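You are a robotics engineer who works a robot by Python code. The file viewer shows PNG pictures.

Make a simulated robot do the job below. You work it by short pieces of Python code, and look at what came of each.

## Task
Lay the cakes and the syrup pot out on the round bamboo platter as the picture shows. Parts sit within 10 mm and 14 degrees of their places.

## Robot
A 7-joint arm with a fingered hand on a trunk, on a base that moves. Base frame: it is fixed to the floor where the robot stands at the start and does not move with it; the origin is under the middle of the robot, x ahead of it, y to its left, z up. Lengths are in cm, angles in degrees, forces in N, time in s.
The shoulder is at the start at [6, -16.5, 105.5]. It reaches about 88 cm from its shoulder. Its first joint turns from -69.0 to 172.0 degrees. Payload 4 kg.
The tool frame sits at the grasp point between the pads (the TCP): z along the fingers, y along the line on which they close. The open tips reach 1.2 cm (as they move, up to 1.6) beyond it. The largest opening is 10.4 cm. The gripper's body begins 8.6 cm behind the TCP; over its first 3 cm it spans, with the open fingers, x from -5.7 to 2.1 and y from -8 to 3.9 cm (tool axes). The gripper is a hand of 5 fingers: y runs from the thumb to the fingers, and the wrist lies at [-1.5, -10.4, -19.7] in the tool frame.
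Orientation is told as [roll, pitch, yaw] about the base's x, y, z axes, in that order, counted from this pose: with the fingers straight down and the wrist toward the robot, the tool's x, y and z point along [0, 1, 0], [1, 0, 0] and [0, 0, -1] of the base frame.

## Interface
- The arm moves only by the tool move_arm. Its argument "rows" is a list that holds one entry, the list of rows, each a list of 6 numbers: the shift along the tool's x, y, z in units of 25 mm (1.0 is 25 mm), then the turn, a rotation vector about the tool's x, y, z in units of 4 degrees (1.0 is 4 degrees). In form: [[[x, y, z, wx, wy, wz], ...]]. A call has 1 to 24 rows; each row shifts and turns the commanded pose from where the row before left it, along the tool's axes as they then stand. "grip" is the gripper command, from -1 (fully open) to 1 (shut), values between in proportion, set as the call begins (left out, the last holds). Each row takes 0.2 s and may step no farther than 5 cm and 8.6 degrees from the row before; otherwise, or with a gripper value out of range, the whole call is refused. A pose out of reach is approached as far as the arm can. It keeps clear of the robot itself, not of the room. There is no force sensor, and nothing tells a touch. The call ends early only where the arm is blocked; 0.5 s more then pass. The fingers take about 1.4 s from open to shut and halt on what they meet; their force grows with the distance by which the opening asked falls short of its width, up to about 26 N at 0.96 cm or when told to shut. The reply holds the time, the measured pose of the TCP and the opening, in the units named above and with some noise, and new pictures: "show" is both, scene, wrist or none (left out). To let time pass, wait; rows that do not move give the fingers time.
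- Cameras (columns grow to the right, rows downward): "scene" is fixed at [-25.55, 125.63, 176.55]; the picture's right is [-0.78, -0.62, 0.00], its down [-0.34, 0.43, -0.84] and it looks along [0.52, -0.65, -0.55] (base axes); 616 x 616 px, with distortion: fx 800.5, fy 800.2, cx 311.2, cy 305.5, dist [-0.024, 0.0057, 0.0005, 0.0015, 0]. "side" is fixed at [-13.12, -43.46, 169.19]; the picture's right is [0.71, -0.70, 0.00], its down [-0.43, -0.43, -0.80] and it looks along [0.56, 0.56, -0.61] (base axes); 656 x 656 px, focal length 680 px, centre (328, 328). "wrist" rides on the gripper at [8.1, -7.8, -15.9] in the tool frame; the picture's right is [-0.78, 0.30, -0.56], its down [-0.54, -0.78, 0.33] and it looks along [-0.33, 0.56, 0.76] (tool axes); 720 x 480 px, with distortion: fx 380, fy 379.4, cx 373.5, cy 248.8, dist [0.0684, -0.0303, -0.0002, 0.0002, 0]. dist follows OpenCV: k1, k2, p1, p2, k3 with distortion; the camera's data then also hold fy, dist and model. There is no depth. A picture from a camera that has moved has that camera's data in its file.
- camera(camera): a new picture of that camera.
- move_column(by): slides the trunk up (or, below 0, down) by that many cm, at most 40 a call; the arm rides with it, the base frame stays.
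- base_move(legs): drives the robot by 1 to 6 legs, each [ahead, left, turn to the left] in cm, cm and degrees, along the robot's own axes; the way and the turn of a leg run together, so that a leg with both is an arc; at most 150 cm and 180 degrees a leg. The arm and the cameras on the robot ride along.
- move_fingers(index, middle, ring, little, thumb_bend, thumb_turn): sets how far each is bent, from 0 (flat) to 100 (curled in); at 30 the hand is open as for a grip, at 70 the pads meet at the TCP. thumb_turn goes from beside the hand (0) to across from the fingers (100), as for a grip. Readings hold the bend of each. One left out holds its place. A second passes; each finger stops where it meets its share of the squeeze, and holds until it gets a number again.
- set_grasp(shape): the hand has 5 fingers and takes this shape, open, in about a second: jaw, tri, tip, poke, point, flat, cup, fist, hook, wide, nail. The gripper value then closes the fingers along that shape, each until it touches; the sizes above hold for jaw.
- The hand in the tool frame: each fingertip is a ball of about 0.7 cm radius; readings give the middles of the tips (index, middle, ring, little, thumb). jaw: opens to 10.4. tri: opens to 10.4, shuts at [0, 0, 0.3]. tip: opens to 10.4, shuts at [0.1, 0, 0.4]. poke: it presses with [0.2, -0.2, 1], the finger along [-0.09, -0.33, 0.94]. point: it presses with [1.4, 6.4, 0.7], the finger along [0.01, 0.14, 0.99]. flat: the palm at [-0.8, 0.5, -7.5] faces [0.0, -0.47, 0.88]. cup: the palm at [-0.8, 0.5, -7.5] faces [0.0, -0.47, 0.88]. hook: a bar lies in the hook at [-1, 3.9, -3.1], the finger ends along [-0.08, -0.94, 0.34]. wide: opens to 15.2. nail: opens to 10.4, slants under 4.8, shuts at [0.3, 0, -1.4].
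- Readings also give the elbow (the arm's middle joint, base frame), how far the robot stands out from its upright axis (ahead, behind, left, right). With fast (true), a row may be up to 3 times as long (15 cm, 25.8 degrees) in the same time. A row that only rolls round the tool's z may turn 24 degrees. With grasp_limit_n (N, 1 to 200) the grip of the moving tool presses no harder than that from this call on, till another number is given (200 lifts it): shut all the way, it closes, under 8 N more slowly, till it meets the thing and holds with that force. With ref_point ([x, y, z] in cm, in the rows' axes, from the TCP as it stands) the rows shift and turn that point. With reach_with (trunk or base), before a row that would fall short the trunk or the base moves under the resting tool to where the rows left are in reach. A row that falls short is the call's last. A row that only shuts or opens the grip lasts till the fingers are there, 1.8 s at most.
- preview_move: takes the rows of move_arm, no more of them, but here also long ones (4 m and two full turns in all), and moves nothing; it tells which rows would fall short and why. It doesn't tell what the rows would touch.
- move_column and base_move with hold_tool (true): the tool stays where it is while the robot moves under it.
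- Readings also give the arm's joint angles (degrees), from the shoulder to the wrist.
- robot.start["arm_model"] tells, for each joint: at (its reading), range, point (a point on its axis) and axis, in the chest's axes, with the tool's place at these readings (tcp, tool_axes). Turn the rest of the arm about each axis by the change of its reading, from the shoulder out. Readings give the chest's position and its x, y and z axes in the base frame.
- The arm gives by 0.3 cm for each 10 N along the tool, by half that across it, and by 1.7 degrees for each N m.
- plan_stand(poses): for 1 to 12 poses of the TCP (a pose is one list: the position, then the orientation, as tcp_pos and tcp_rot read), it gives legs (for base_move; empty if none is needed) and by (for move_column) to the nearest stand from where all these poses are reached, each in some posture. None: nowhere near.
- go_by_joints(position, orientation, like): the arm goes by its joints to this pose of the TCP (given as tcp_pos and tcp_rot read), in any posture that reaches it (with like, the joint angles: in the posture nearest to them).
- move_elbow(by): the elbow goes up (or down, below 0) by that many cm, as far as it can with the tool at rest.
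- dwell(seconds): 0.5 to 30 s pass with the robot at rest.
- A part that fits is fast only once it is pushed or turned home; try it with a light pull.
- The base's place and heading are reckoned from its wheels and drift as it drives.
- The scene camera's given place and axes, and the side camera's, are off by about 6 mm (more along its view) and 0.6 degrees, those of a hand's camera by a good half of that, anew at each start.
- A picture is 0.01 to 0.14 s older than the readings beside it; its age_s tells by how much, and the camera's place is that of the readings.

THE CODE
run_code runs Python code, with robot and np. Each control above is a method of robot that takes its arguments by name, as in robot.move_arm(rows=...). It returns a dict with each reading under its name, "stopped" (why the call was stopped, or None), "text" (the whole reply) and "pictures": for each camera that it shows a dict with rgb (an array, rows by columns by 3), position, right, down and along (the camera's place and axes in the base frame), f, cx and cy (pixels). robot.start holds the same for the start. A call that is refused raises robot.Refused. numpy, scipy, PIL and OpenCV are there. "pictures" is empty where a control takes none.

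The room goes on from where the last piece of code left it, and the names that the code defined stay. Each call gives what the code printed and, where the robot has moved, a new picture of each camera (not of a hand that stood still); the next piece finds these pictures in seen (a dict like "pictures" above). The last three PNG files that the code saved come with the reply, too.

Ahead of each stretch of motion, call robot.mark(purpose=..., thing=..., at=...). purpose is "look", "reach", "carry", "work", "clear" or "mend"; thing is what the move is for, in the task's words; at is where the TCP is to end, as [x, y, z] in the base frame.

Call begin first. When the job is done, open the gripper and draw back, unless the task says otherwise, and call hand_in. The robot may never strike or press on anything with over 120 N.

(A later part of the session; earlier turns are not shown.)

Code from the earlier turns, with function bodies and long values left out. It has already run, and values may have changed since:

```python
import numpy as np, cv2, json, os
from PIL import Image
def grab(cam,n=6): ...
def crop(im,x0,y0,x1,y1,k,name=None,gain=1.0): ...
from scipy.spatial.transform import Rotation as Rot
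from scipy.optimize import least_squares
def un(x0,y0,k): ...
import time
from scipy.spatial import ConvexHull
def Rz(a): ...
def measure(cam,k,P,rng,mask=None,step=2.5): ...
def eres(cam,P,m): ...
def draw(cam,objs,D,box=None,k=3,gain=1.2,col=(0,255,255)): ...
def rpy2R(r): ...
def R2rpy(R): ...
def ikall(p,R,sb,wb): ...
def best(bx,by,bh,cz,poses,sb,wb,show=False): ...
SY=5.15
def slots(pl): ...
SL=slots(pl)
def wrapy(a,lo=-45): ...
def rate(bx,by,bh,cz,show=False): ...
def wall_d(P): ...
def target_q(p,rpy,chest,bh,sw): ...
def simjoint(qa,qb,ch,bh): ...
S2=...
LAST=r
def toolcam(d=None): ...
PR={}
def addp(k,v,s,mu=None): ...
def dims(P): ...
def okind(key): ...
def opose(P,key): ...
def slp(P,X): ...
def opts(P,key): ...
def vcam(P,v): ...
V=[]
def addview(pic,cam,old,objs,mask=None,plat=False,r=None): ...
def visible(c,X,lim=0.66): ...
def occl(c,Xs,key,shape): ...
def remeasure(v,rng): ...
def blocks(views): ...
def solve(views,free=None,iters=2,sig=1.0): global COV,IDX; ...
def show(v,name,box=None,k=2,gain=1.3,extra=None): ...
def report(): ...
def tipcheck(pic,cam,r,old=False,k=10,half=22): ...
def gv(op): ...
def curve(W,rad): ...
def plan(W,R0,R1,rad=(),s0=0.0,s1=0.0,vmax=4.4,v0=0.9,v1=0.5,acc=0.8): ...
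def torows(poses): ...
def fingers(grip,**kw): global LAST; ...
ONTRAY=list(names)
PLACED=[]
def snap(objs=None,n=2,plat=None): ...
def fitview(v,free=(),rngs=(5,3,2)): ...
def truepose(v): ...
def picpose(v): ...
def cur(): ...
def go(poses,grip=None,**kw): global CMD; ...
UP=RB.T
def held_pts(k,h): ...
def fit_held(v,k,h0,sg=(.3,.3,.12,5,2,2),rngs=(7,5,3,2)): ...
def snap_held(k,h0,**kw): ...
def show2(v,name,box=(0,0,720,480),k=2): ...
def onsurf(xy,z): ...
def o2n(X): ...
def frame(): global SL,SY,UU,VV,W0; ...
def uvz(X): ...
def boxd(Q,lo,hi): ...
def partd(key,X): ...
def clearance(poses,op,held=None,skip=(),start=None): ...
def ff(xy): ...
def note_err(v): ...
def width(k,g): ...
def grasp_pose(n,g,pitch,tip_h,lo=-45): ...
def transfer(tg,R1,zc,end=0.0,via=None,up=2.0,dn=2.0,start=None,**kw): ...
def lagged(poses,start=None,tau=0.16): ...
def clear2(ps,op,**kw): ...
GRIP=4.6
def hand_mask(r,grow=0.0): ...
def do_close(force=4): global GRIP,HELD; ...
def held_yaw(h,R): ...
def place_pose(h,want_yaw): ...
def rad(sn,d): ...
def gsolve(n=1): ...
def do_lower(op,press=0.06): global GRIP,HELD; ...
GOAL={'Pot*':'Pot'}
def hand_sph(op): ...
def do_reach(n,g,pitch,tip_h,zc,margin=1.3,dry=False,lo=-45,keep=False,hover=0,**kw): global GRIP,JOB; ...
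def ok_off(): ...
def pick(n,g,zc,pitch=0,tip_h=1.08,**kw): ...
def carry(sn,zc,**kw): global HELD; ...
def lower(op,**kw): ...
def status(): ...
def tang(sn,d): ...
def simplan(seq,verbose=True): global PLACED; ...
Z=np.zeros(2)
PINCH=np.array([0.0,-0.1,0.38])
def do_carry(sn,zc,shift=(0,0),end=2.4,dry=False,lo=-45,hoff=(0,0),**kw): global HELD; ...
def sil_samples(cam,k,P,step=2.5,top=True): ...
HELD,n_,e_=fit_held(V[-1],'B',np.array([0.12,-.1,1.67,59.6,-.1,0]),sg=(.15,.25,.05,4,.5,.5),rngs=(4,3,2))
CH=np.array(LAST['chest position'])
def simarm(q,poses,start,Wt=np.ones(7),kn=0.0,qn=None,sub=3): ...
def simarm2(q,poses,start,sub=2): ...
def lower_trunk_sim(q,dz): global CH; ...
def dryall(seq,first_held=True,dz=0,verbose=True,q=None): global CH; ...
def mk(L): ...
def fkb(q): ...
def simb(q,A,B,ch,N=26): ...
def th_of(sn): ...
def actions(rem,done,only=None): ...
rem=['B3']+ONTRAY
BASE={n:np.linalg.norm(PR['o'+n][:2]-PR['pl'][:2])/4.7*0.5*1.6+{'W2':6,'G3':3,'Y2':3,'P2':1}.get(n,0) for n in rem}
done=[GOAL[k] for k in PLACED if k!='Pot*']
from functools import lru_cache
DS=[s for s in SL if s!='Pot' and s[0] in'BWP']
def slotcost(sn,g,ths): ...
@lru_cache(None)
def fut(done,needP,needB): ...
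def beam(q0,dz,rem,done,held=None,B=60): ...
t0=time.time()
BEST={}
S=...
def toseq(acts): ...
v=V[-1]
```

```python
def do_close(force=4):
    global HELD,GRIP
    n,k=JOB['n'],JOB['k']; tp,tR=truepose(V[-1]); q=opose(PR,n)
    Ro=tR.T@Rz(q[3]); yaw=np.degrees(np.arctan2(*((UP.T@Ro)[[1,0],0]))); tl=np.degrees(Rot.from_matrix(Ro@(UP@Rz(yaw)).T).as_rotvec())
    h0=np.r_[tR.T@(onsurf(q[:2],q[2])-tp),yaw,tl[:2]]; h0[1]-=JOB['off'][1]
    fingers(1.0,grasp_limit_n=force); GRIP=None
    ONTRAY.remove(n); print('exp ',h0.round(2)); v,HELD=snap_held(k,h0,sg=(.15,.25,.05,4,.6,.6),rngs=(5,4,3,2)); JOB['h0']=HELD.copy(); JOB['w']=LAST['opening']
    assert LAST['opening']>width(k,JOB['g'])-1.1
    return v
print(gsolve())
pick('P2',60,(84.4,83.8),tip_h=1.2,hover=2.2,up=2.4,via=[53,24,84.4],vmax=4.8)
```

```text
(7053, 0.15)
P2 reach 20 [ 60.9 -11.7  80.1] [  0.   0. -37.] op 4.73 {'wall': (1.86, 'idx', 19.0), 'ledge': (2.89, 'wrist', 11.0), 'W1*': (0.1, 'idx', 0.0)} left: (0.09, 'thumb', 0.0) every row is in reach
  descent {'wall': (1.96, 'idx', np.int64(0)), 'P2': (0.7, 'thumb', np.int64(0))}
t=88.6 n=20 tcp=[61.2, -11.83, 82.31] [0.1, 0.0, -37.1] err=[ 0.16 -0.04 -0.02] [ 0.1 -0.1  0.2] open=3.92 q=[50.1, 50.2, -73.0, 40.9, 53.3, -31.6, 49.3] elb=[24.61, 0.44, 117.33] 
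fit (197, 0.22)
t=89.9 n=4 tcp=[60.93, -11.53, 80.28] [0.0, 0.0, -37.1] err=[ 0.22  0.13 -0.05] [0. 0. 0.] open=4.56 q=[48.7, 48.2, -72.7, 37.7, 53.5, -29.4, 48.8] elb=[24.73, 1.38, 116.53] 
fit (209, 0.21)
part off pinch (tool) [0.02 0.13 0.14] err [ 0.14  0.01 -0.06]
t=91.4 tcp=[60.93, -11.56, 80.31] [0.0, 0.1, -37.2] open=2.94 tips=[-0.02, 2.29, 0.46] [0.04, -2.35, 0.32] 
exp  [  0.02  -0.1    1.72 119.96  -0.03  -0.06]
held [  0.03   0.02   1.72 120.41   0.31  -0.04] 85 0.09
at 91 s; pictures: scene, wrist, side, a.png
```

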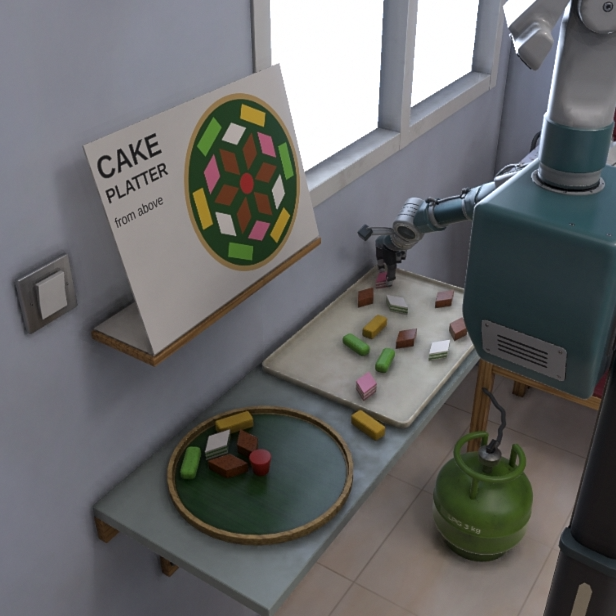

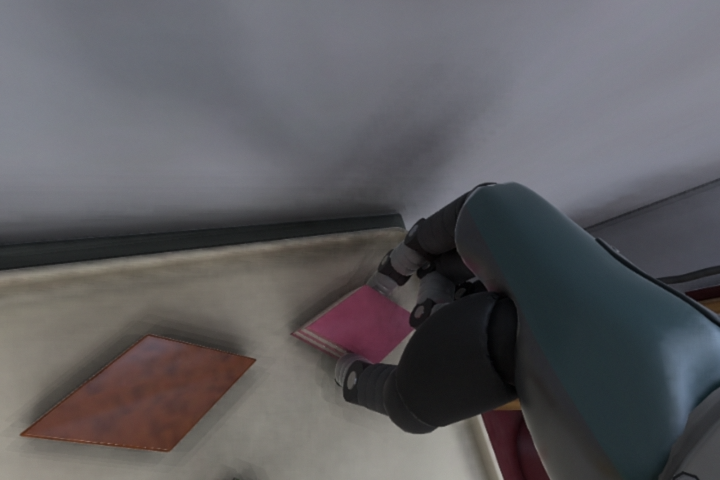

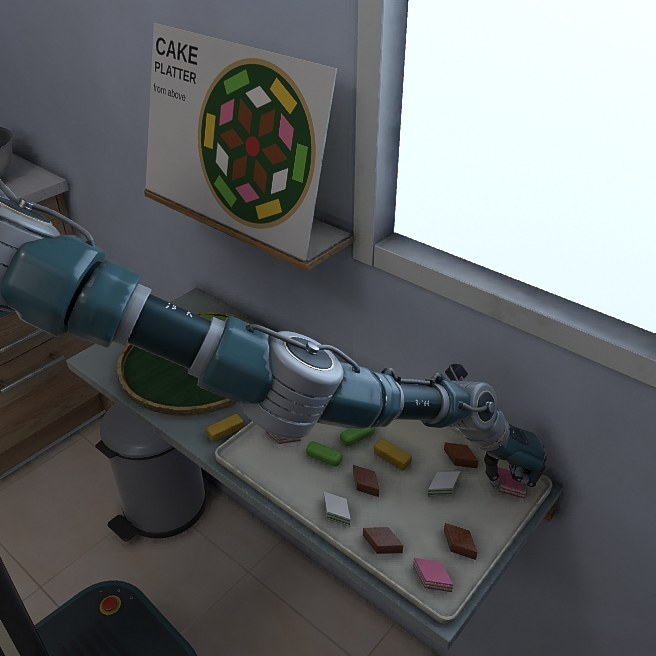

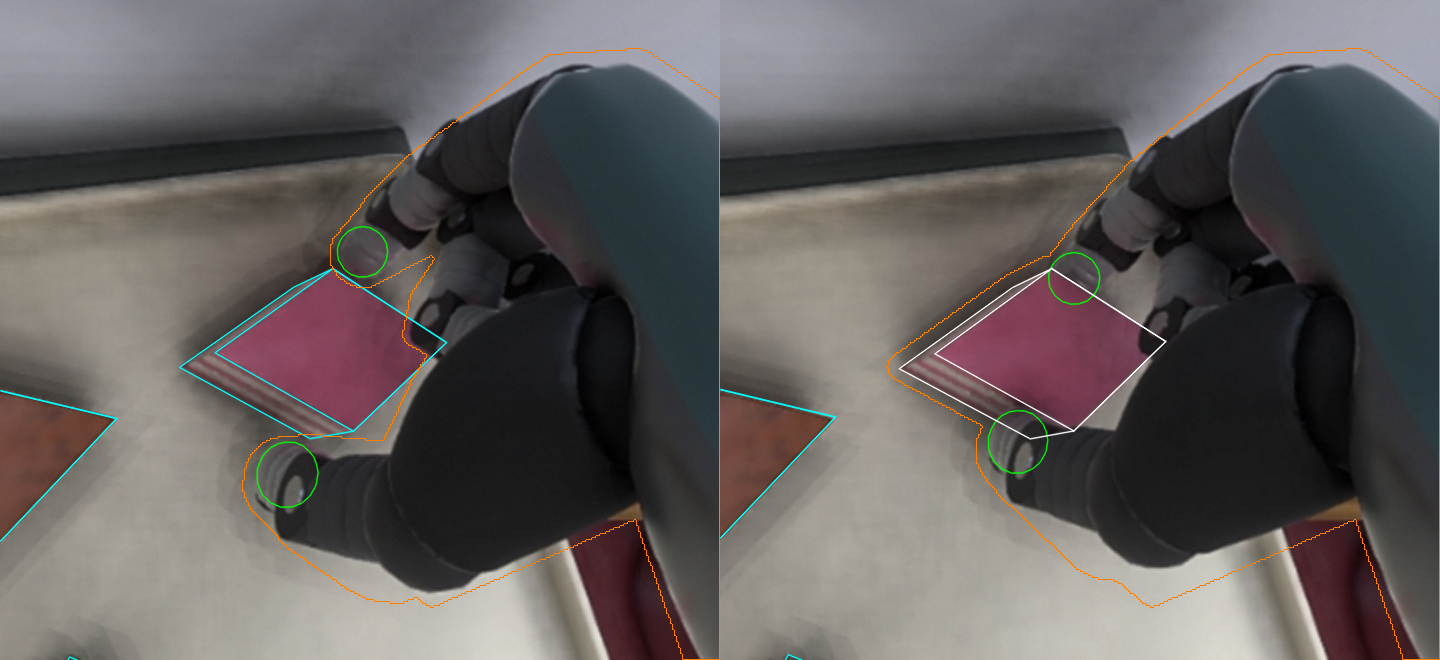

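```python
carry('P@60',(84.2,85.0),via=[50,24,84.8],vmax=4.8,end=2.5)
def replan(held=None,B=200):
    global S
    rem=([held] if held else [])+ONTRAY; done=[GOAL[k] for k in PLACED if k!='Pot*']
    S=beam(np.array(LAST['joint angles']),0,rem,done,held,B=B)
    for s in S[:3]: print(round(s[0],1),[(a[0],a[1],a[2],round(a[3]),round(a[4]),a[5]) for a in s[5]])
    dryall(toseq(S[0][5]),first_held=bool(held))
replan('P2',300)
```

```text
P@60 carry 21 [47.4 60.7 80.5] [ 0.  0. 34.] {'wall': (2.17, 'idx', 0.0)} every row is in reach 
  descent {}
t=97.0 n=21 tcp=[47.53, 60.87, 82.76] [0.0, 0.1, 34.2] err=[ 0.05  0.21 -0.11] [-0.1  0.1 -0. ] open=0.0 q=[49.9, 7.0, -90.3, 80.2, 20.3, -55.2, 56.9] elb=[31.76, 23.63, 109.93] 
numpy/_core/fromnumeric.py:3860: RuntimeWarning: Mean of empty slice.
  return _methods._mean(a, axis=axis, dtype=dtype,
numpy/_core/_methods.py:144: RuntimeWarning: invalid value encountered in scalar divide
  ret = ret.dtype.type(ret / rcount)
held [  0.03   0.02   1.72 120.41   0.31  -0.04] 0 nan
fit (159, 0.19)
err [-0.17  0.19 -0.02] slip [0. 0. 0. 0. 0. 0.]
45.0 [('P2', 'P@60', 60, -37, 35, 0), ('G2', 'G@150', 0, -13, 65, 0), ('Y2', 'Y@210', 90, 5, 35, 2), ('B6', 'B@90', 60, -37, -25, 0.3), ('Y3', 'Y@90', 0, -11, 5, 0), ('G3', 'G@270', 0, -73, 5, 0), ('B4', 'B@150', 60, -38, 35, 0.3), ('P3', 'P@180', 60, -25, -25, 0), ('B2', 'B@210', 60, -25, 95, 0.3), ('P1', 'P@300', -60, 57, -25, 0), ('W3', 'W@240', 60, -38, 35, 0), ('B5', 'B@270', 60, -13, -25, 3.7), ('W2', 'W@120', -60, -72, -25, 2.5)]
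46.8 [('P2', 'P@60', 60, -37, 35, 0), ('B4', 'B@90', 60, -38, -25, 0.3), ('W2', 'W@120', -60, -72, -25, 2.5), ('Y2', 'Y@210', 90, 5, 35, 2), ('B6', 'B@150', 60, -37, 35, 0.3), ('Y3', 'Y@90', 0, -11, 5, 0), ('G3', 'G@270', 0, -73, 5, 0), ('P3', 'P@180', 60, -25, -25, 0), ('B2', 'B@210', 60, -25, 95, 0.3), ('P1', 'P@300', -60, 57, -25, 0), ('W3', 'W@240', 60, -38, 35, 0), ('B5', 'B@270', 60, -13, -25, 3.7), ('G2', 'G@150', 0, -13, 65, 0)]
47.3 [('P2', 'P@60', 60, -37, 35, 0), ('B2', 'B@150', 60, -25, 35, 0), ('G2', 'G@150', 0, -13, 65, 0), ('Y2', 'Y@210', 90, 5, 35, 2), ('B6', 'B@90', 60, -37, -25, 0.3), ('W2', 'W@120', -60, -72, -25, 2.5), ('Y3', 'Y@90', 0, -11, 5, 0), ('G3', 'G@270', 0, -73, 5, 0), ('B5', 'B@210', 60, -13, 95, 0.3), ('P1', 'P@300', -60, 57, -25, 0), ('W3', 'W@240', 60, -38, 35, 0), ('B4', 'B@270', 60, -38, -25, 3.7), ('P3', 'P@180', 60, -25, -25, 2.5)]
P@60   yaw   35 n=5 q=[ 48.   6. -91.  75.  19. -51.  57.] margin 29 maxstep 3 elbow [ 31.  24. 109.] maxx 32
G2     yaw  -13 n=17 q=[ 39.  57. -78.  93.  16. -46.  82.] margin 29 maxstep 6 elbow [ 19.  -2. 117.] maxx 32
G@150  yaw   65 n=18 q=[  47.   18. -101.   99.   20.  -45.   40.] margin 30 maxstep 6 elbow [ 30.  17. 109.] maxx 30
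Y2     yaw    5 n=19 q=[ 48.  64. -90.  82.  36. -19.  53.] margin 30 maxstep 6 elbow [ 19.  -4. 121.] maxx 30
Y@210  yaw   35 n=16 q=[ 35.  35. -93. 112.   1. -58.  65.] margin 24 maxstep 6 elbow [ 23.   8. 108.] maxx 23
B6     yaw  -37 n=20 q=[ 36.  73. -80.  74.  29. -27.  87.] margin 21 maxstep 6 elbow [ 14.  -7. 122.] maxx 23
B@90   yaw  -25 n=22 q=[ 39.  -5. -87.  72.   4. -94. 108.] margin 15 maxstep 7 elbow [ 27.  30. 106.] maxx 28
Y3     yaw  -11 n=13 q=[ 35.  44. -95. 116.  -4. -79. 105.] margin 14 maxstep 8 elbow [ 21.   3. 111.] maxx 28
Y@90   yaw    5 n=14 q=[ 40.  -6. -89.  72.   3. -76.  85.] margin 17 maxstep 7 elbow [ 27.  31. 106.] maxx 30
G3     yaw  -73 n=18 q=[ 28.  47. -65.  98.  16. -95. 127.] margin 10 maxstep 6 elbow [ 19.   2. 110.] maxx 30
G@270  yaw    5 n=16 q=[ 40.  33. -87. 102.   5. -67.  83.] margin 16 maxstep 5 elbow [ 25.   9. 109.] maxx 25
B4     yaw  -38 n=15 q=[ 32.  67. -77.  99.  13. -57. 106.] margin 31 maxstep 5 elbow [ 15.  -5. 119.] maxx 26
B@150  yaw   35 n=18 q=[ 42.  18. -94.  97.   8. -59.  65.] margin 27 maxstep 6 elbow [ 28.  17. 107.] maxx 29
P3     yaw  -25 n=22 q=[ 29.  82. -84.  81.   2. -15. 109.] margin 23 maxstep 7 elbow [ 10.  -8. 126.] maxx 29
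P@180  yaw  -25 n=21 q=[  31.    7.  -90.   95.   -3. -103.  112.] margin 7 maxstep 9 elbow [ 23.  23. 103.] maxx 24
B2     yaw  -25 n=20 q=[ 48.  52. -78.  57.  43. -31.  59.] margin 7 maxstep 7 elbow [ 23.  -0. 117.] maxx 25
B@210  yaw   95 n=23 q=[  64.   25. -113.   89.   87.  -25.  -35.] margin 34 maxstep 8 elbow [ 34.  13. 117.] maxx 34
P1     yaw   57 n=13 q=[  63.   60. -114.   98.   73.  -10.  -12.] margin 33 maxstep 7 elbow [ 23.  -3. 123.] maxx 35
P@300  yaw  -25 n=17 q=[ 33.  13. -72.  85.  -1. -87.  94.] margin 24 maxstep 19 elbow [ 25.  20. 104.] maxx 25
W3     yaw  -38 n=16 q=[ 10.  73. -62. 109.   4. -58. 111.] margin 22 maxstep 7 elbow [ 10.  -7. 120.] maxx 25
W@240  yaw   35 n=17 q=[ 32.  35. -81. 106.  10. -53.  51.] margin 22 maxstep 6 elbow [ 22.   8. 107.] maxx 22
B5     yaw  -13 n=17 q=[ 12.  82. -67.  94.  -4. -20. 103.] margin 24 maxstep 7 elbow [  9.  -8. 126.] maxx 22
B@270  yaw  -25 n=18 q=[ 29.  12. -73.  90.  -6. -92.  96.] margin 18 maxstep 9 elbow [ 23.  20. 103.] maxx 23
W2     yaw  -72 n=18 q=[ 28.  48. -44.  68.  18. -71.  97.] margin 17 maxstep 5 elbow [ 19.   1. 111.] maxx 23
W@120  yaw  -25 n=21 q=[ 38.  -7. -92.  75.   5. -98. 113.] margin 10 maxstep 9 elbow [ 26.  32. 105.] maxx 27
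at 97 s; pictures: scene, wrist, side, a.png
```

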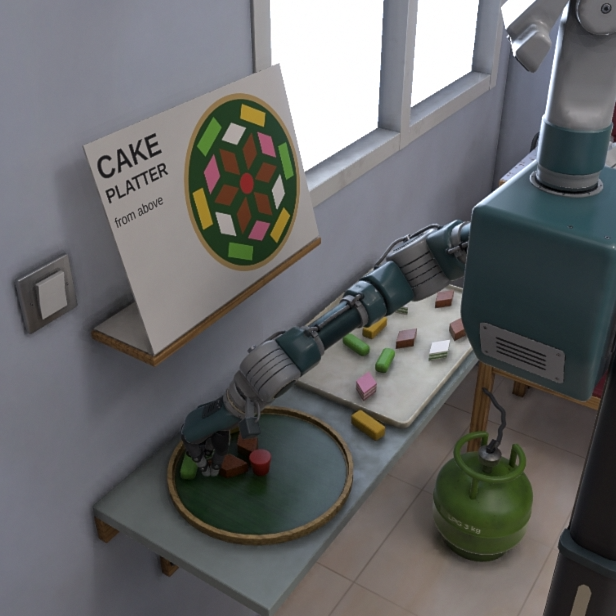

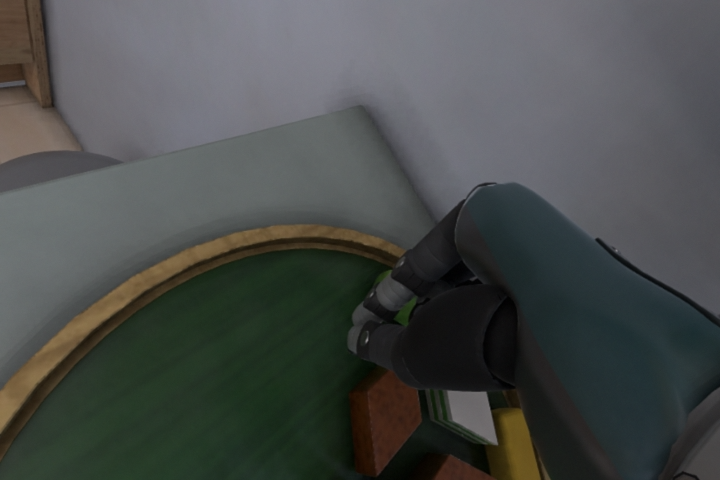

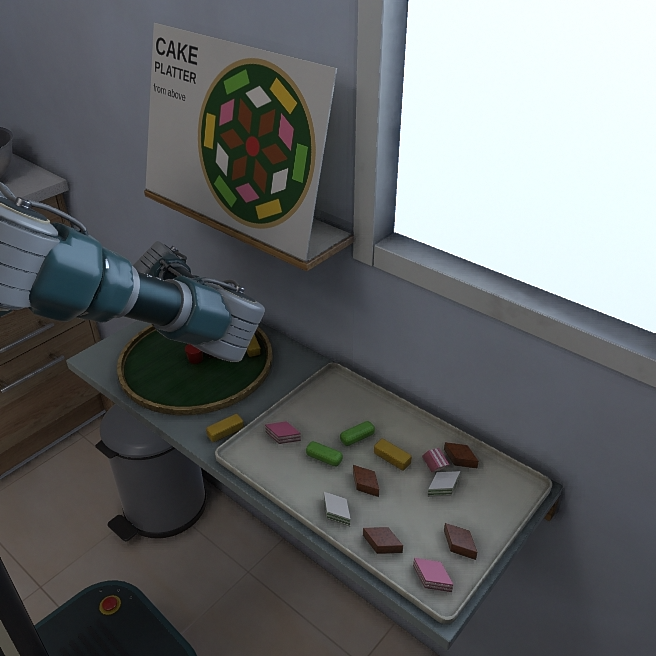

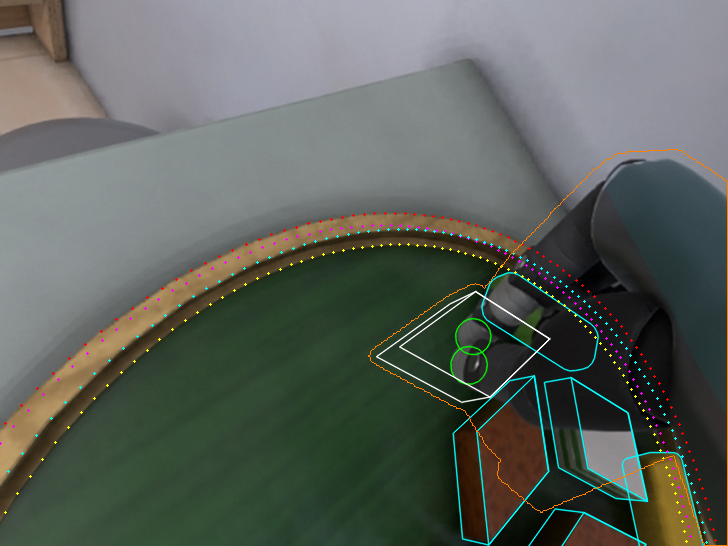

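```python
S5={c:grab(c,8) for c in ['scene','side']}
Image.fromarray(np.hstack([crop(S5['side']['rgb'],400,425,490,505,8,gain=1.7),crop(S2['side']['rgb'],400,425,490,505,8,gain=1.7)])).save('a.png')
crop(S5['scene']['rgb'],330,270,470,400,6,'b.png',1.3);
print(LAST['text'])
```

```text
clock: 97.0
tcp_pos: [47.53, 60.87, 82.76]
tcp_rot: [0.0, 0.1, 34.2]
opening: 0.0
shape: tip
bend: [68.0, 97.0, 98.0, 100.0, 70.0, 100.0]
fingertips: [[0.13, 0.38, 0.45], [-0.88, -0.44, -5.24], [-2.52, -0.61, -6.12], [-3.58, -0.72, -6.51], [-0.1, -0.74, 0.44]]
joint angles: [49.9, 7.0, -90.3, 80.2, 20.3, -55.2, 56.9]
elbow: [31.76, 23.63, 109.93]
joints allow a turn about the tool's z of: [80.0, -40.0]
trunk travel left (down, up): [-81.5, 9.5]
robot x, y, heading: [-0.66, 41.54, 1.5]
stands out: [54.0, 24.0, 24.0, 24.7]
chest position: [-0.46, 41.4, 131.93]
chest axes: [[0.9997, 0.0255, -0.0025], [-0.0255, 0.9997, 0.0007], [0.0026, -0.0007, 1.0]]
at 97 s; pictures: a.png, b.png
```

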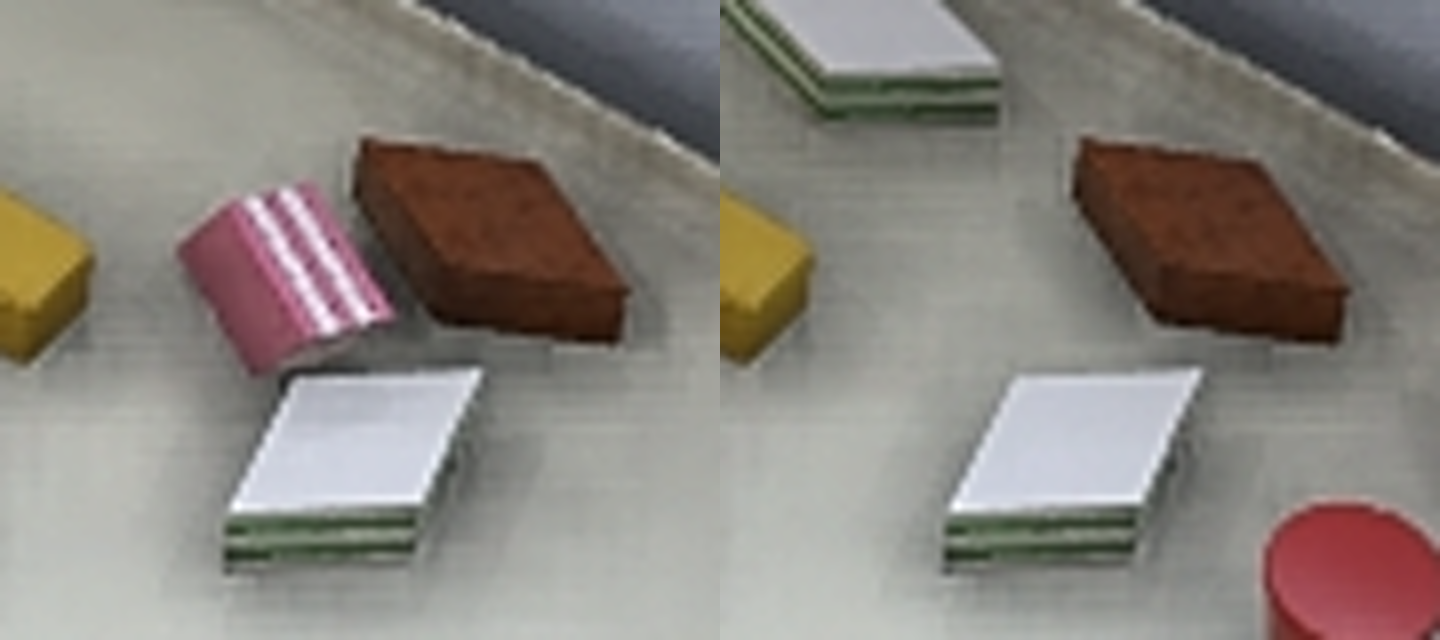

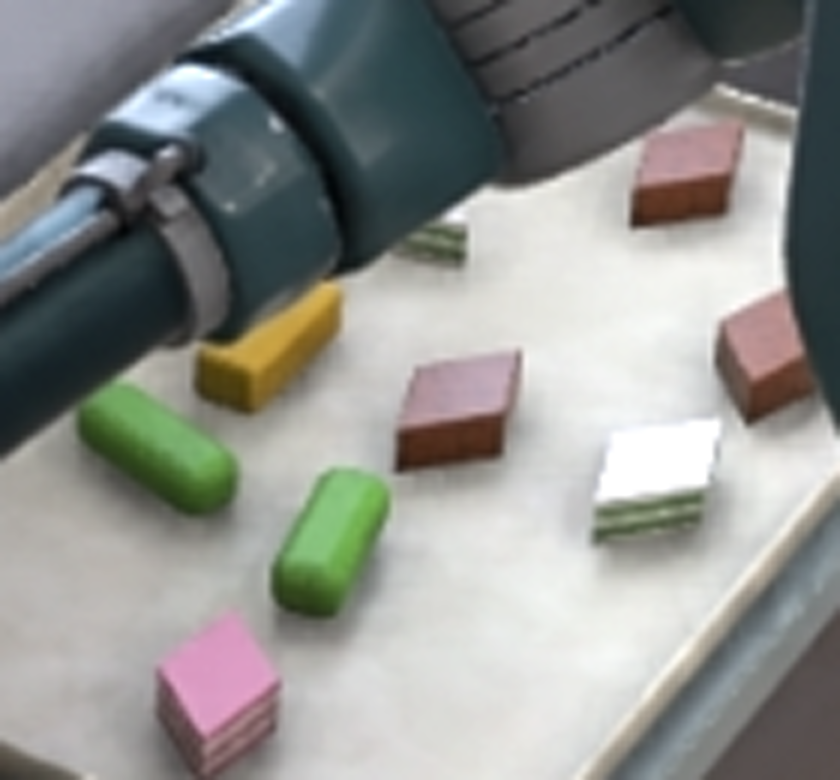

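```python
for i,w in enumerate(V):
    if w['r']: print(i,w['r']['tcp_pos'],w['r']['opening'],w.get('held',[None,None])[1] if 'held' not in w else (w['held'][0],w['held'][1].round(2)))
iB=[i for i,w in enumerate(V) if w['r'] and abs(w['r']['tcp_pos'][0]-36.2)<0.3][0]
Image.fromarray(np.hstack([crop(V[iB]['pic']['rgb'],295,85,415,195,6,gain=1.2),crop(V[5]['pic']['rgb'],320,160,440,270,6,gain=1.3)])).save('a.png')
Image.fromarray(np.hstack([crop(V[-3]['pic']['rgb'],280,260,420,400,5,gain=1.5),crop(V[-2]['pic']['rgb'],280,260,420,400,5,gain=1.5)])).save('b.png')
```

```text
3 [47.22, 20.95, 133.43] 10.38 None
4 [50.47, -8.65, 89.99] 10.41 None
5 [52.88, -10.69, 81.38] 5.35 None
6 [52.97, -11.02, 80.91] 2.93 None
7 [43.47, 52.52, 83.23] 2.92 ('Pot', array([ 0.05, -0.33,  2.35,  0.21,  0.29, -0.94]))
8 [43.69, 52.43, 80.89] 2.95 ('Pot', array([ 0.04, -0.23,  2.28,  0.31,  1.  , -0.37]))
9 [43.73, 52.36, 80.83] 4.38 None
10 [57.87, 25.01, 80.3] 4.41 None
11 [57.85, 25.0, 80.33] 1.69 ('Y', array([-0.14, -0.49,  1.69, 90.58,  4.13, -0.17]))
12 [54.86, 47.29, 82.65] 1.75 ('Y', array([-0.09, -0.51,  1.68, 90.59,  4.68,  0.7 ]))
13 [54.48, 47.49, 80.48] 3.01 None
14 [50.23, 24.38, 82.25] 3.02 None
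15 [50.49, 24.46, 80.13] 3.77 None
16 [50.5, 24.44, 80.15] 2.3 ('G', array([-0.05, -0.17,  1.67, 90.24,  5.05, -0.42]))
17 [53.3, 59.53, 82.77] 2.18 ('G', array([-0.03, -0.18,  1.67, 90.91,  5.  , -0.24]))
18 [53.29, 59.41, 80.0] 2.72 None
19 [58.79, 15.72, 82.02] 3.13 None
20 [58.68, 15.79, 79.93] 4.66 None
21 [58.71, 15.79, 79.97] 3.18 ('B', array([ -0.17,  -0.07,   1.33, 119.18,   0.06,   0.02]))
22 [48.47, 50.22, 82.5] 3.15 ('B', array([ -0.05,   0.01,   1.4 , 119.3 ,   0.95,   0.26]))
23 [48.86, 50.14, 79.89] 4.66 None
24 [59.48, 6.61, 80.0] 4.66 None
25 [59.52, 6.61, 79.99] 2.97 ('W', array([ -0.04,  -0.02,   1.54, 118.89,  -1.97,   0.23]))
26 [52.92, 53.44, 82.52] 3.0 ('W', array([  0.01,  -0.12,   1.5 , 120.23,  -2.99,  -2.11]))
27 [52.98, 53.3, 80.23] 4.64 None
28 [36.2, 14.02, 80.13] 4.64 None
29 [36.19, 13.98, 80.13] 3.0 ('B', array([ 0.18, -0.21,  1.67, 61.49,  2.75,  4.63]))
30 [48.45, 56.17, 83.85] 2.93 ('B', array([ 0.32, -0.18,  1.77, 60.81,  1.12,  0.29]))
31 [47.99, 55.8, 80.38] 3.88 None
32 [61.2, -11.83, 82.31] 3.92 None
33 [60.93, -11.53, 80.28] 4.56 None
34 [60.93, -11.56, 80.31] 2.94 ('P', array([  0.03,   0.02,   1.72, 120.41,   0.31,  -0.04]))
35 [47.53, 60.87, 82.76] 0.0 ('P', array([  0.03,   0.02,   1.72, 120.41,   0.31,  -0.04]))
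at 97 s; pictures: a.png, b.png
```

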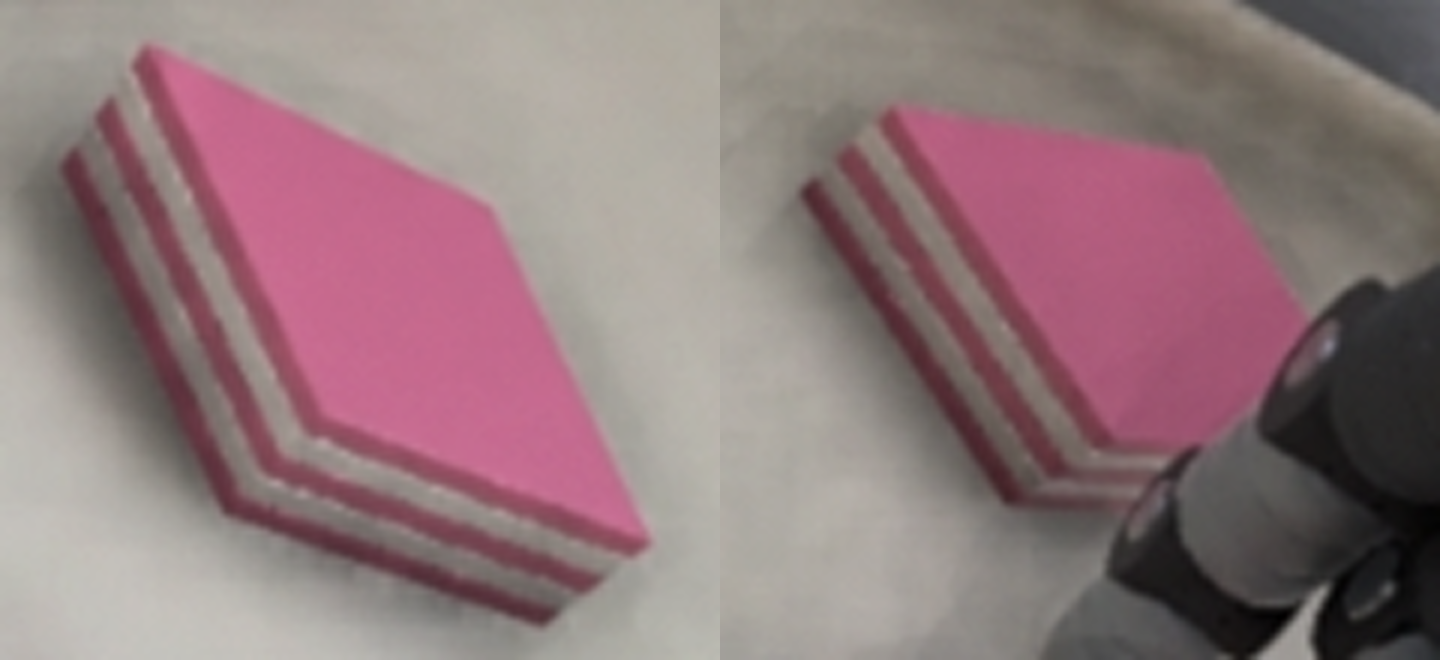

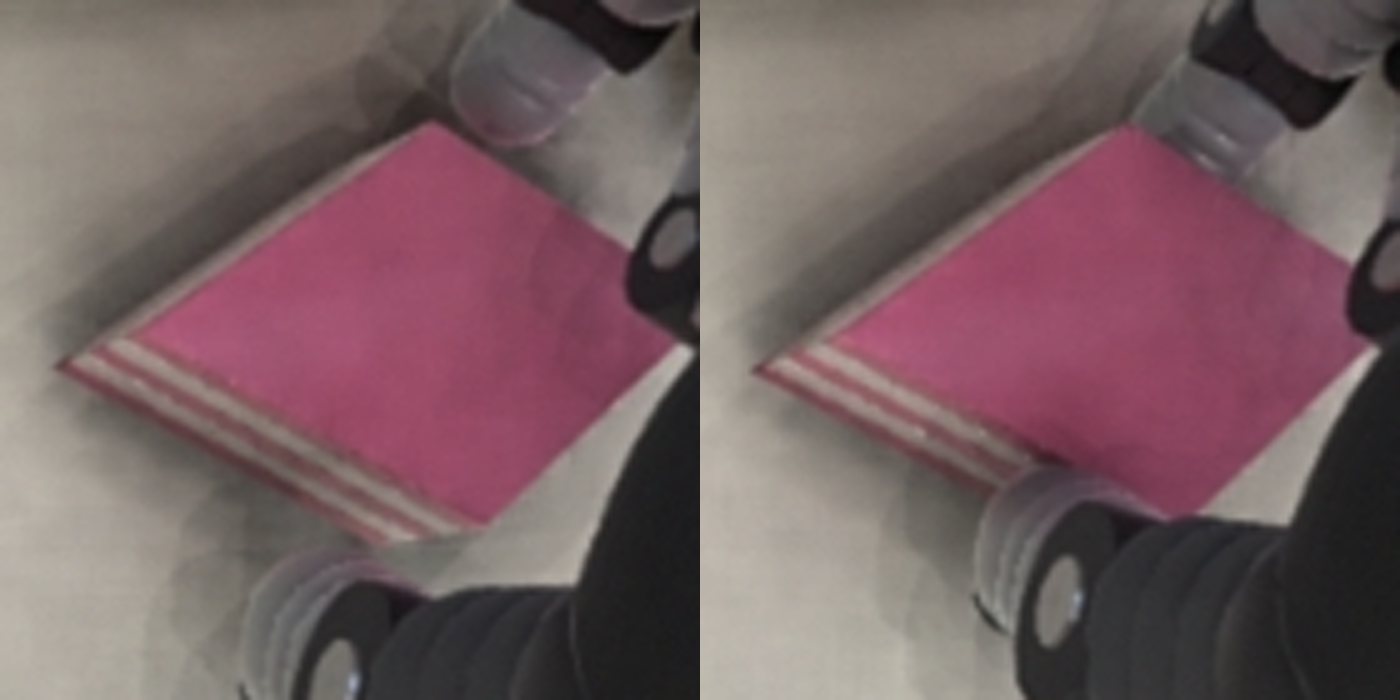

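```python
V[-1].pop('held'); 
cs=vcam(PR,dict(pic=S5['side'],cam='side',old=True,id='x')); u8=un(400,425,8); zt=PR['z'][0]
topc=cs.onz(np.array([u8(243,198),u8(312,180),u8(395,317),u8(322,340)]),zt+3.44); botc=cs.onz(np.array([u8(178,250),u8(255,377)]),zt); print(topc.round(2),botc.round(2))
def stand_pts(s):
    # s: x,y of centre, yaw of the direction in which the upper face overhangs; z fixed on the tray
    a=3.97; w=a*np.sqrt(3)/2; h=1.92
    prof=np.array([[-a/4,w],[3*a/4,w],[a/4,0],[-3*a/4,0]])
    L=np.array([[p[0],y,p[1]] for y in(h/2,-h/2) for p in prof]); return L@Rz(s[2]).T+[s[0],s[1],PR['z'][0]+s[3]]
d=(topc[3]+topc[2]-topc[0]-topc[1])/2; s0=np.r_[(topc.mean(0)-d/4)[:2],np.degrees(np.arctan2(d[1],d[0])),0]; print(s0.round(2))
def fit_stand(cams,s,rngs=(2.5,2,1.5)):
    s=s.copy()
    for rng in rngs:
        M=[(c,measure(c,'Y',stand_pts(s),rng*(1 if c.fx>400 else 2),mk,step=1.5 if c.fx>400 else 3)) for c,mk in cams]
        f=least_squares(lambda x:np.r_[np.concatenate([eres(c,stand_pts(x),m) for c,m in M]),x[3]/0.05],s,loss='soft_l1',f_scale=0.5); s=f.x
    print(np.median(abs(f.fun)).round(2)); return s
def draw_stand(c,s,box,k,gain=1.6):
    im=draw(c,{n:opts(PR,n) for n in ONTRAY},dims(PR),box,k,gain); uv=(c.proj(stand_pts(s))-box[:2]+.5)*k-.5
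    for e in[[0,1,2,3],[4,5,6,7],[0,1,5,4],[2,3,7,6]]: cv2.polylines(im,[np.int32(uv[e]*16)],True,(255,255,0),1,cv2.LINE_AA,4)
    return im
ST=fit_stand([(cs,None)],s0); print(ST.round(2))
Image.fromarray(draw_stand(cs,ST,(370,415,500,515),8)).save('a.png')
print({n:PR['o'+n].round(1) for n in ONTRAY})
```

```text
[[55.46  0.82 82.02]
 [56.92  0.09 82.02]
 [55.06 -3.51 82.02]
 [53.48 -2.82 82.02]] [[55.95  2.65 78.58]
 [54.28 -0.81 78.58]]
[  55.71   -0.45 -117.86    0.  ]
0.19
[  55.52   -0.35 -114.88    0.  ]
{'P1': array([ 41.8,  23.6, 116.7]), 'G2': array([ 51.2,  13.9, -13.5]), 'G3': array([ 43.5,  14.6, 106.6]), 'Y2': array([51.8,  6.1, 94.8]), 'B2': array([60.2, -2.5, 94.7]), 'W2': array([ 53. ,  -4.3, -12. ]), 'B4': array([44.2,  5.4, 82.3]), 'W3': array([36.6,  4.8, 82.5]), 'B5': array([ 37.4,  -4.3, 106.9]), 'B6': array([ 45.7, -12.9,  82.7]), 'P3': array([ 38.1, -13.5,  94.8]), 'Y3': array([ 35.4,  32.3, -10.7])}
at 97 s; pictures: a.png
```

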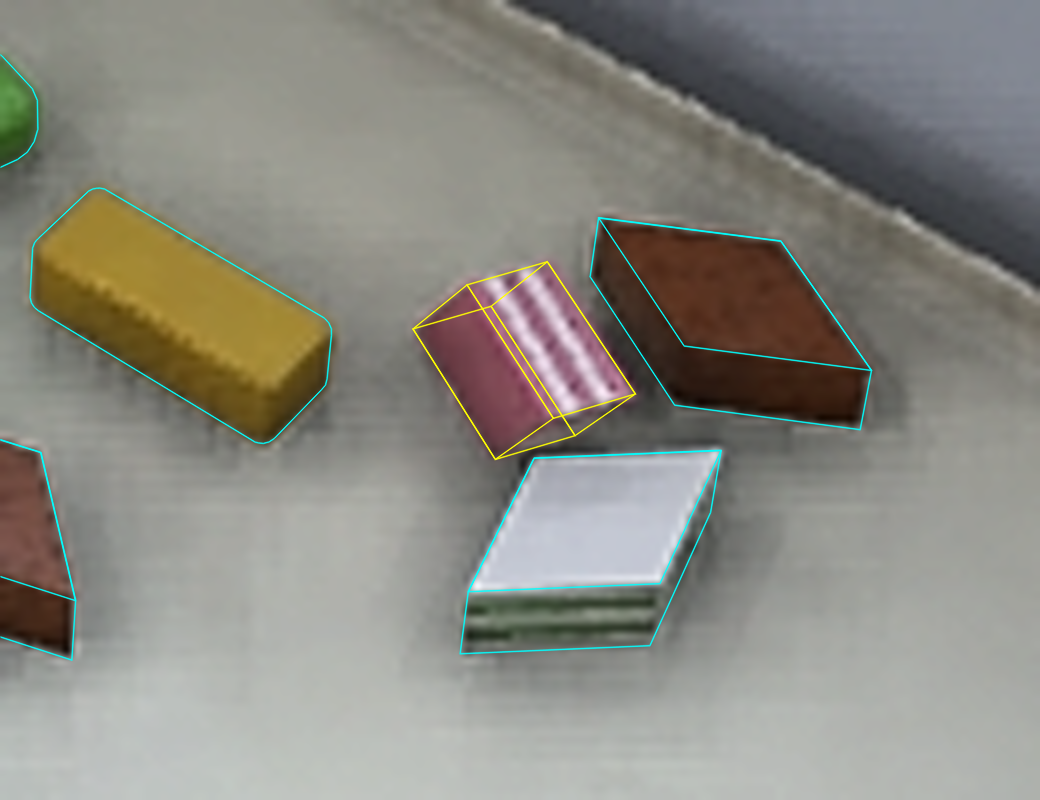

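```python
_partd=partd
def partd(key,X):
    if key!='ST': return _partd(key,X)
    L=(X-[ST[0],ST[1],PR['z'][0]])@Rz(ST[2]); return boxd(L,[-3,-0.96,0],[3,0.96,3.44])
def with_st(fn,*a,**k):
    ONTRAY.append('ST')
    try: return fn(*a,**k)
    finally: ONTRAY.remove('ST')
def st_pose(s,h):
    R=rpy2R([0,0,s[2]+90]); return onsurf(s[:2],PR['z'][0]+h)-R@PINCH,R
tg,R1=st_pose(ST,2.05); ps=transfer(tg-ff(tg),R1,(84.6,85.2),end=2.9,up=0.8,via=[50,28,85])
print(len(ps),tg.round(2),R2rpy(R1).round(0),with_st(clear2,ps,3.3),with_st(clearance,[(tg,R1)],3.3,start=(tg+[0,0,2.9],R1)),robot.preview_move(rows=[torows(ps)])['text'].split('\n')[0])
robot.mark(purpose='mend',thing='pink diamond cake that slipped and stands on its side',at=[float(x) for x in tg.round(1)])
go(ps,gv(3.4)); GRIP=3.4
v=snap(); uv=vcam(PR,v).proj(stand_pts(ST)); m=v['mask'].astype(np.uint8); hh=np.int32(uv[ConvexHull(uv).vertices]); cv2.fillConvexPoly(m,hh,1); cv2.polylines(m,[hh],True,1,14); v['mask']=m>0
print(fitview(v)); note_err(v); cwv=vcam(PR,v)
ST2=fit_stand([(cs,None),(cwv,hand_mask(LAST))],ST,rngs=(3,2,1.5)); print(ST2.round(2))
Image.fromarray(draw_stand(cwv,ST2,(200,180,520,480),3.5)).save('a.png')
```

```text
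19 [55.61 -0.39 81.01] [  0.   0. -25.] {} {'B2': (0.31, 'idx', np.int64(0)), 'ST': (0.75, 'thumb', np.int64(0))} every row is in reach
t=102.1 n=19 tcp=[55.78, -0.75, 83.95] [0.1, -0.2, -24.5] err=[ 0.22 -0.34 -0.02] [ 0.  -0.2  0.4] open=3.52 q=[44.4, 63.5, -75.3, 78.9, 33.7, -38.7, 70.5] elb=[18.52, -3.98, 120.13] 
(180, 0.17)
0.34
[  55.53   -0.32 -116.      0.03]
at 102 s; pictures: scene, wrist, side, a.png
```

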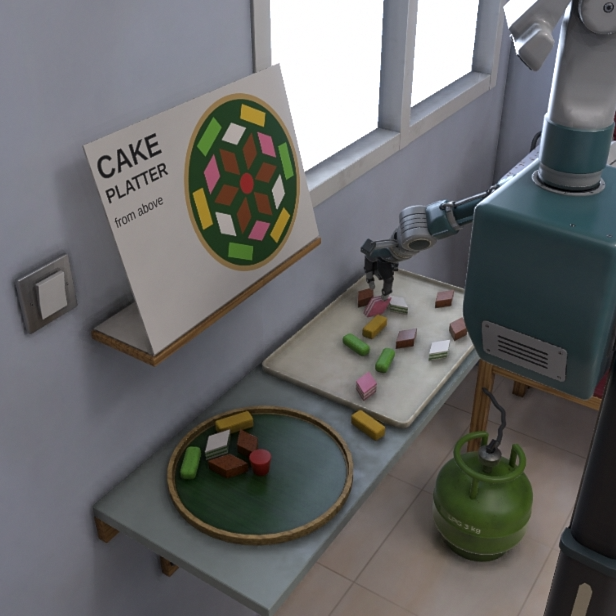

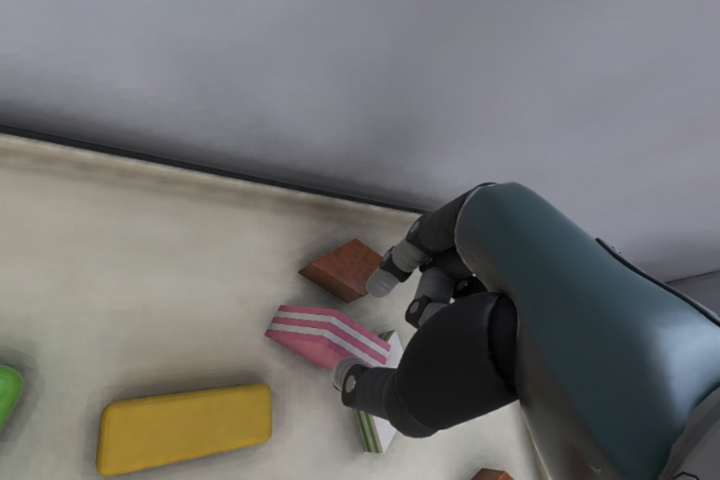

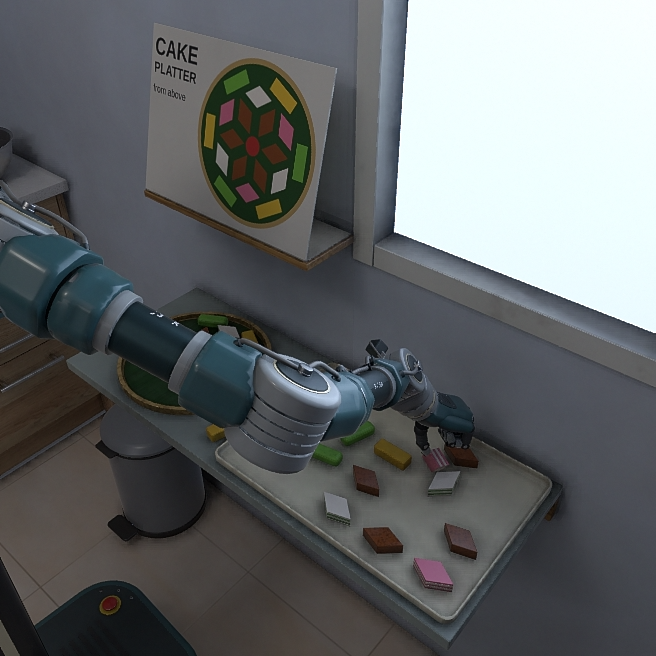

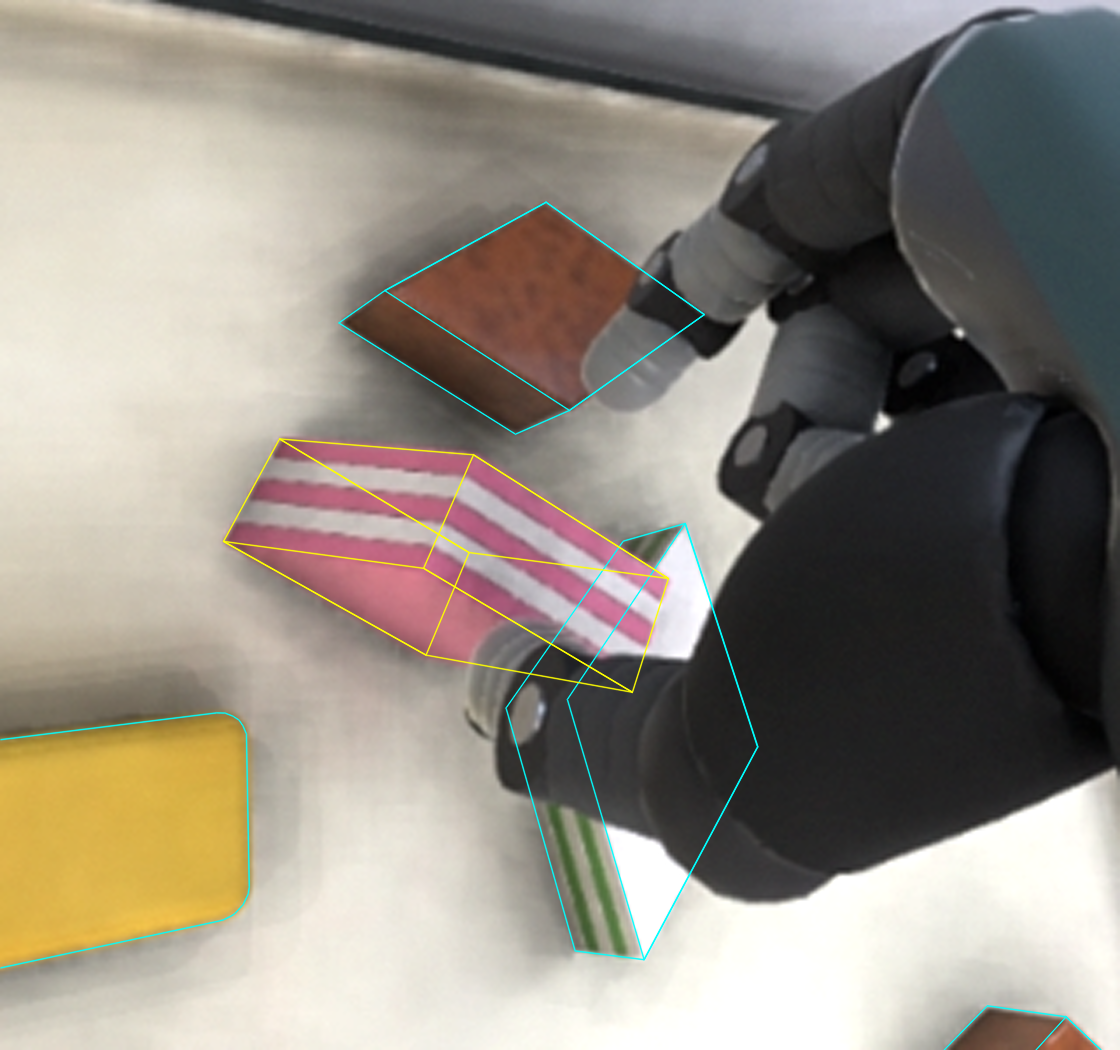

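```python
ST=ST2.copy(); ST[3]=0; tg,R1=st_pose(ST,2.05); tp,tR=truepose(V[-1]); p,R=cur(); e=p+tg-tp; print((tg-tp).round(2))
go(plan([p,np.r_[e[:2],p[2]-0.5],e],R,R1,[0.3],v0=0.7,v1=0.5,acc=0.5))
fingers(1.0,grasp_limit_n=6); assert 1.0<LAST['opening']<2.3
ST3=np.array([56.6,7.8,ST[2],0]); p,R=cur(); e=p+[*(ST3[:2]-ST[:2]),-0.05]
go(plan([p,p+[0,0,1.0],e+[0,0,1.05],e],R,R,[(0.5,1.5),(1.5,0.5)],vmax=2.0,v0=0.5,v1=0.35,acc=0.35))
v=snap(); uv=vcam(PR,v).proj(stand_pts(ST3)); m=v['mask'].astype(np.uint8); hh=np.int32(uv[ConvexHull(uv).vertices]); cv2.fillConvexPoly(m,hh,1); cv2.polylines(m,[hh],True,1,20); v['mask']=m>0
print(fitview(v)); note_err(v); cwv=vcam(PR,v); cs=vcam(PR,dict(pic=grab('side',3),cam='side',old=True,id='x'))
ST=fit_stand([(cwv,hand_mask(LAST))],ST3,rngs=(4,3,2,1.5)); print(ST.round(2))
Image.fromarray(draw_stand(cwv,ST,(200,180,520,480),3.5)).save('a.png')
```

```text
[-0.08  0.31 -2.94]
t=103.6 n=5 tcp=[55.39, -0.1, 81.18] [0.1, 0.2, -26.0] err=[-0.09 -0.    0.14] [ 0.2  0.1 -0. ] open=3.52 q=[41.8, 60.3, -74.8, 75.3, 30.5, -37.8, 73.8] elb=[18.94, -3.12, 118.28] 
t=106.2 tcp=[55.45, 0.01, 80.98] [0.1, 0.2, -26.0] open=1.81 tips=[0.05, 1.68, 0.4] [-0.03, -1.36, 0.24] 
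t=108.7 n=11 tcp=[56.71, 8.08, 81.36] [0.2, 0.1, -26.0] err=[0.16 0.06 0.37] [ 0.2  0.  -0. ] open=1.84 q=[42.8, 54.4, -74.6, 80.9, 24.3, -48.3, 80.6] elb=[21.07, -0.97, 116.68] 
(142, 0.14)
0.33
[  56.72    7.91 -115.76    0.11]
at 109 s; pictures: scene, wrist, side, a.png
```

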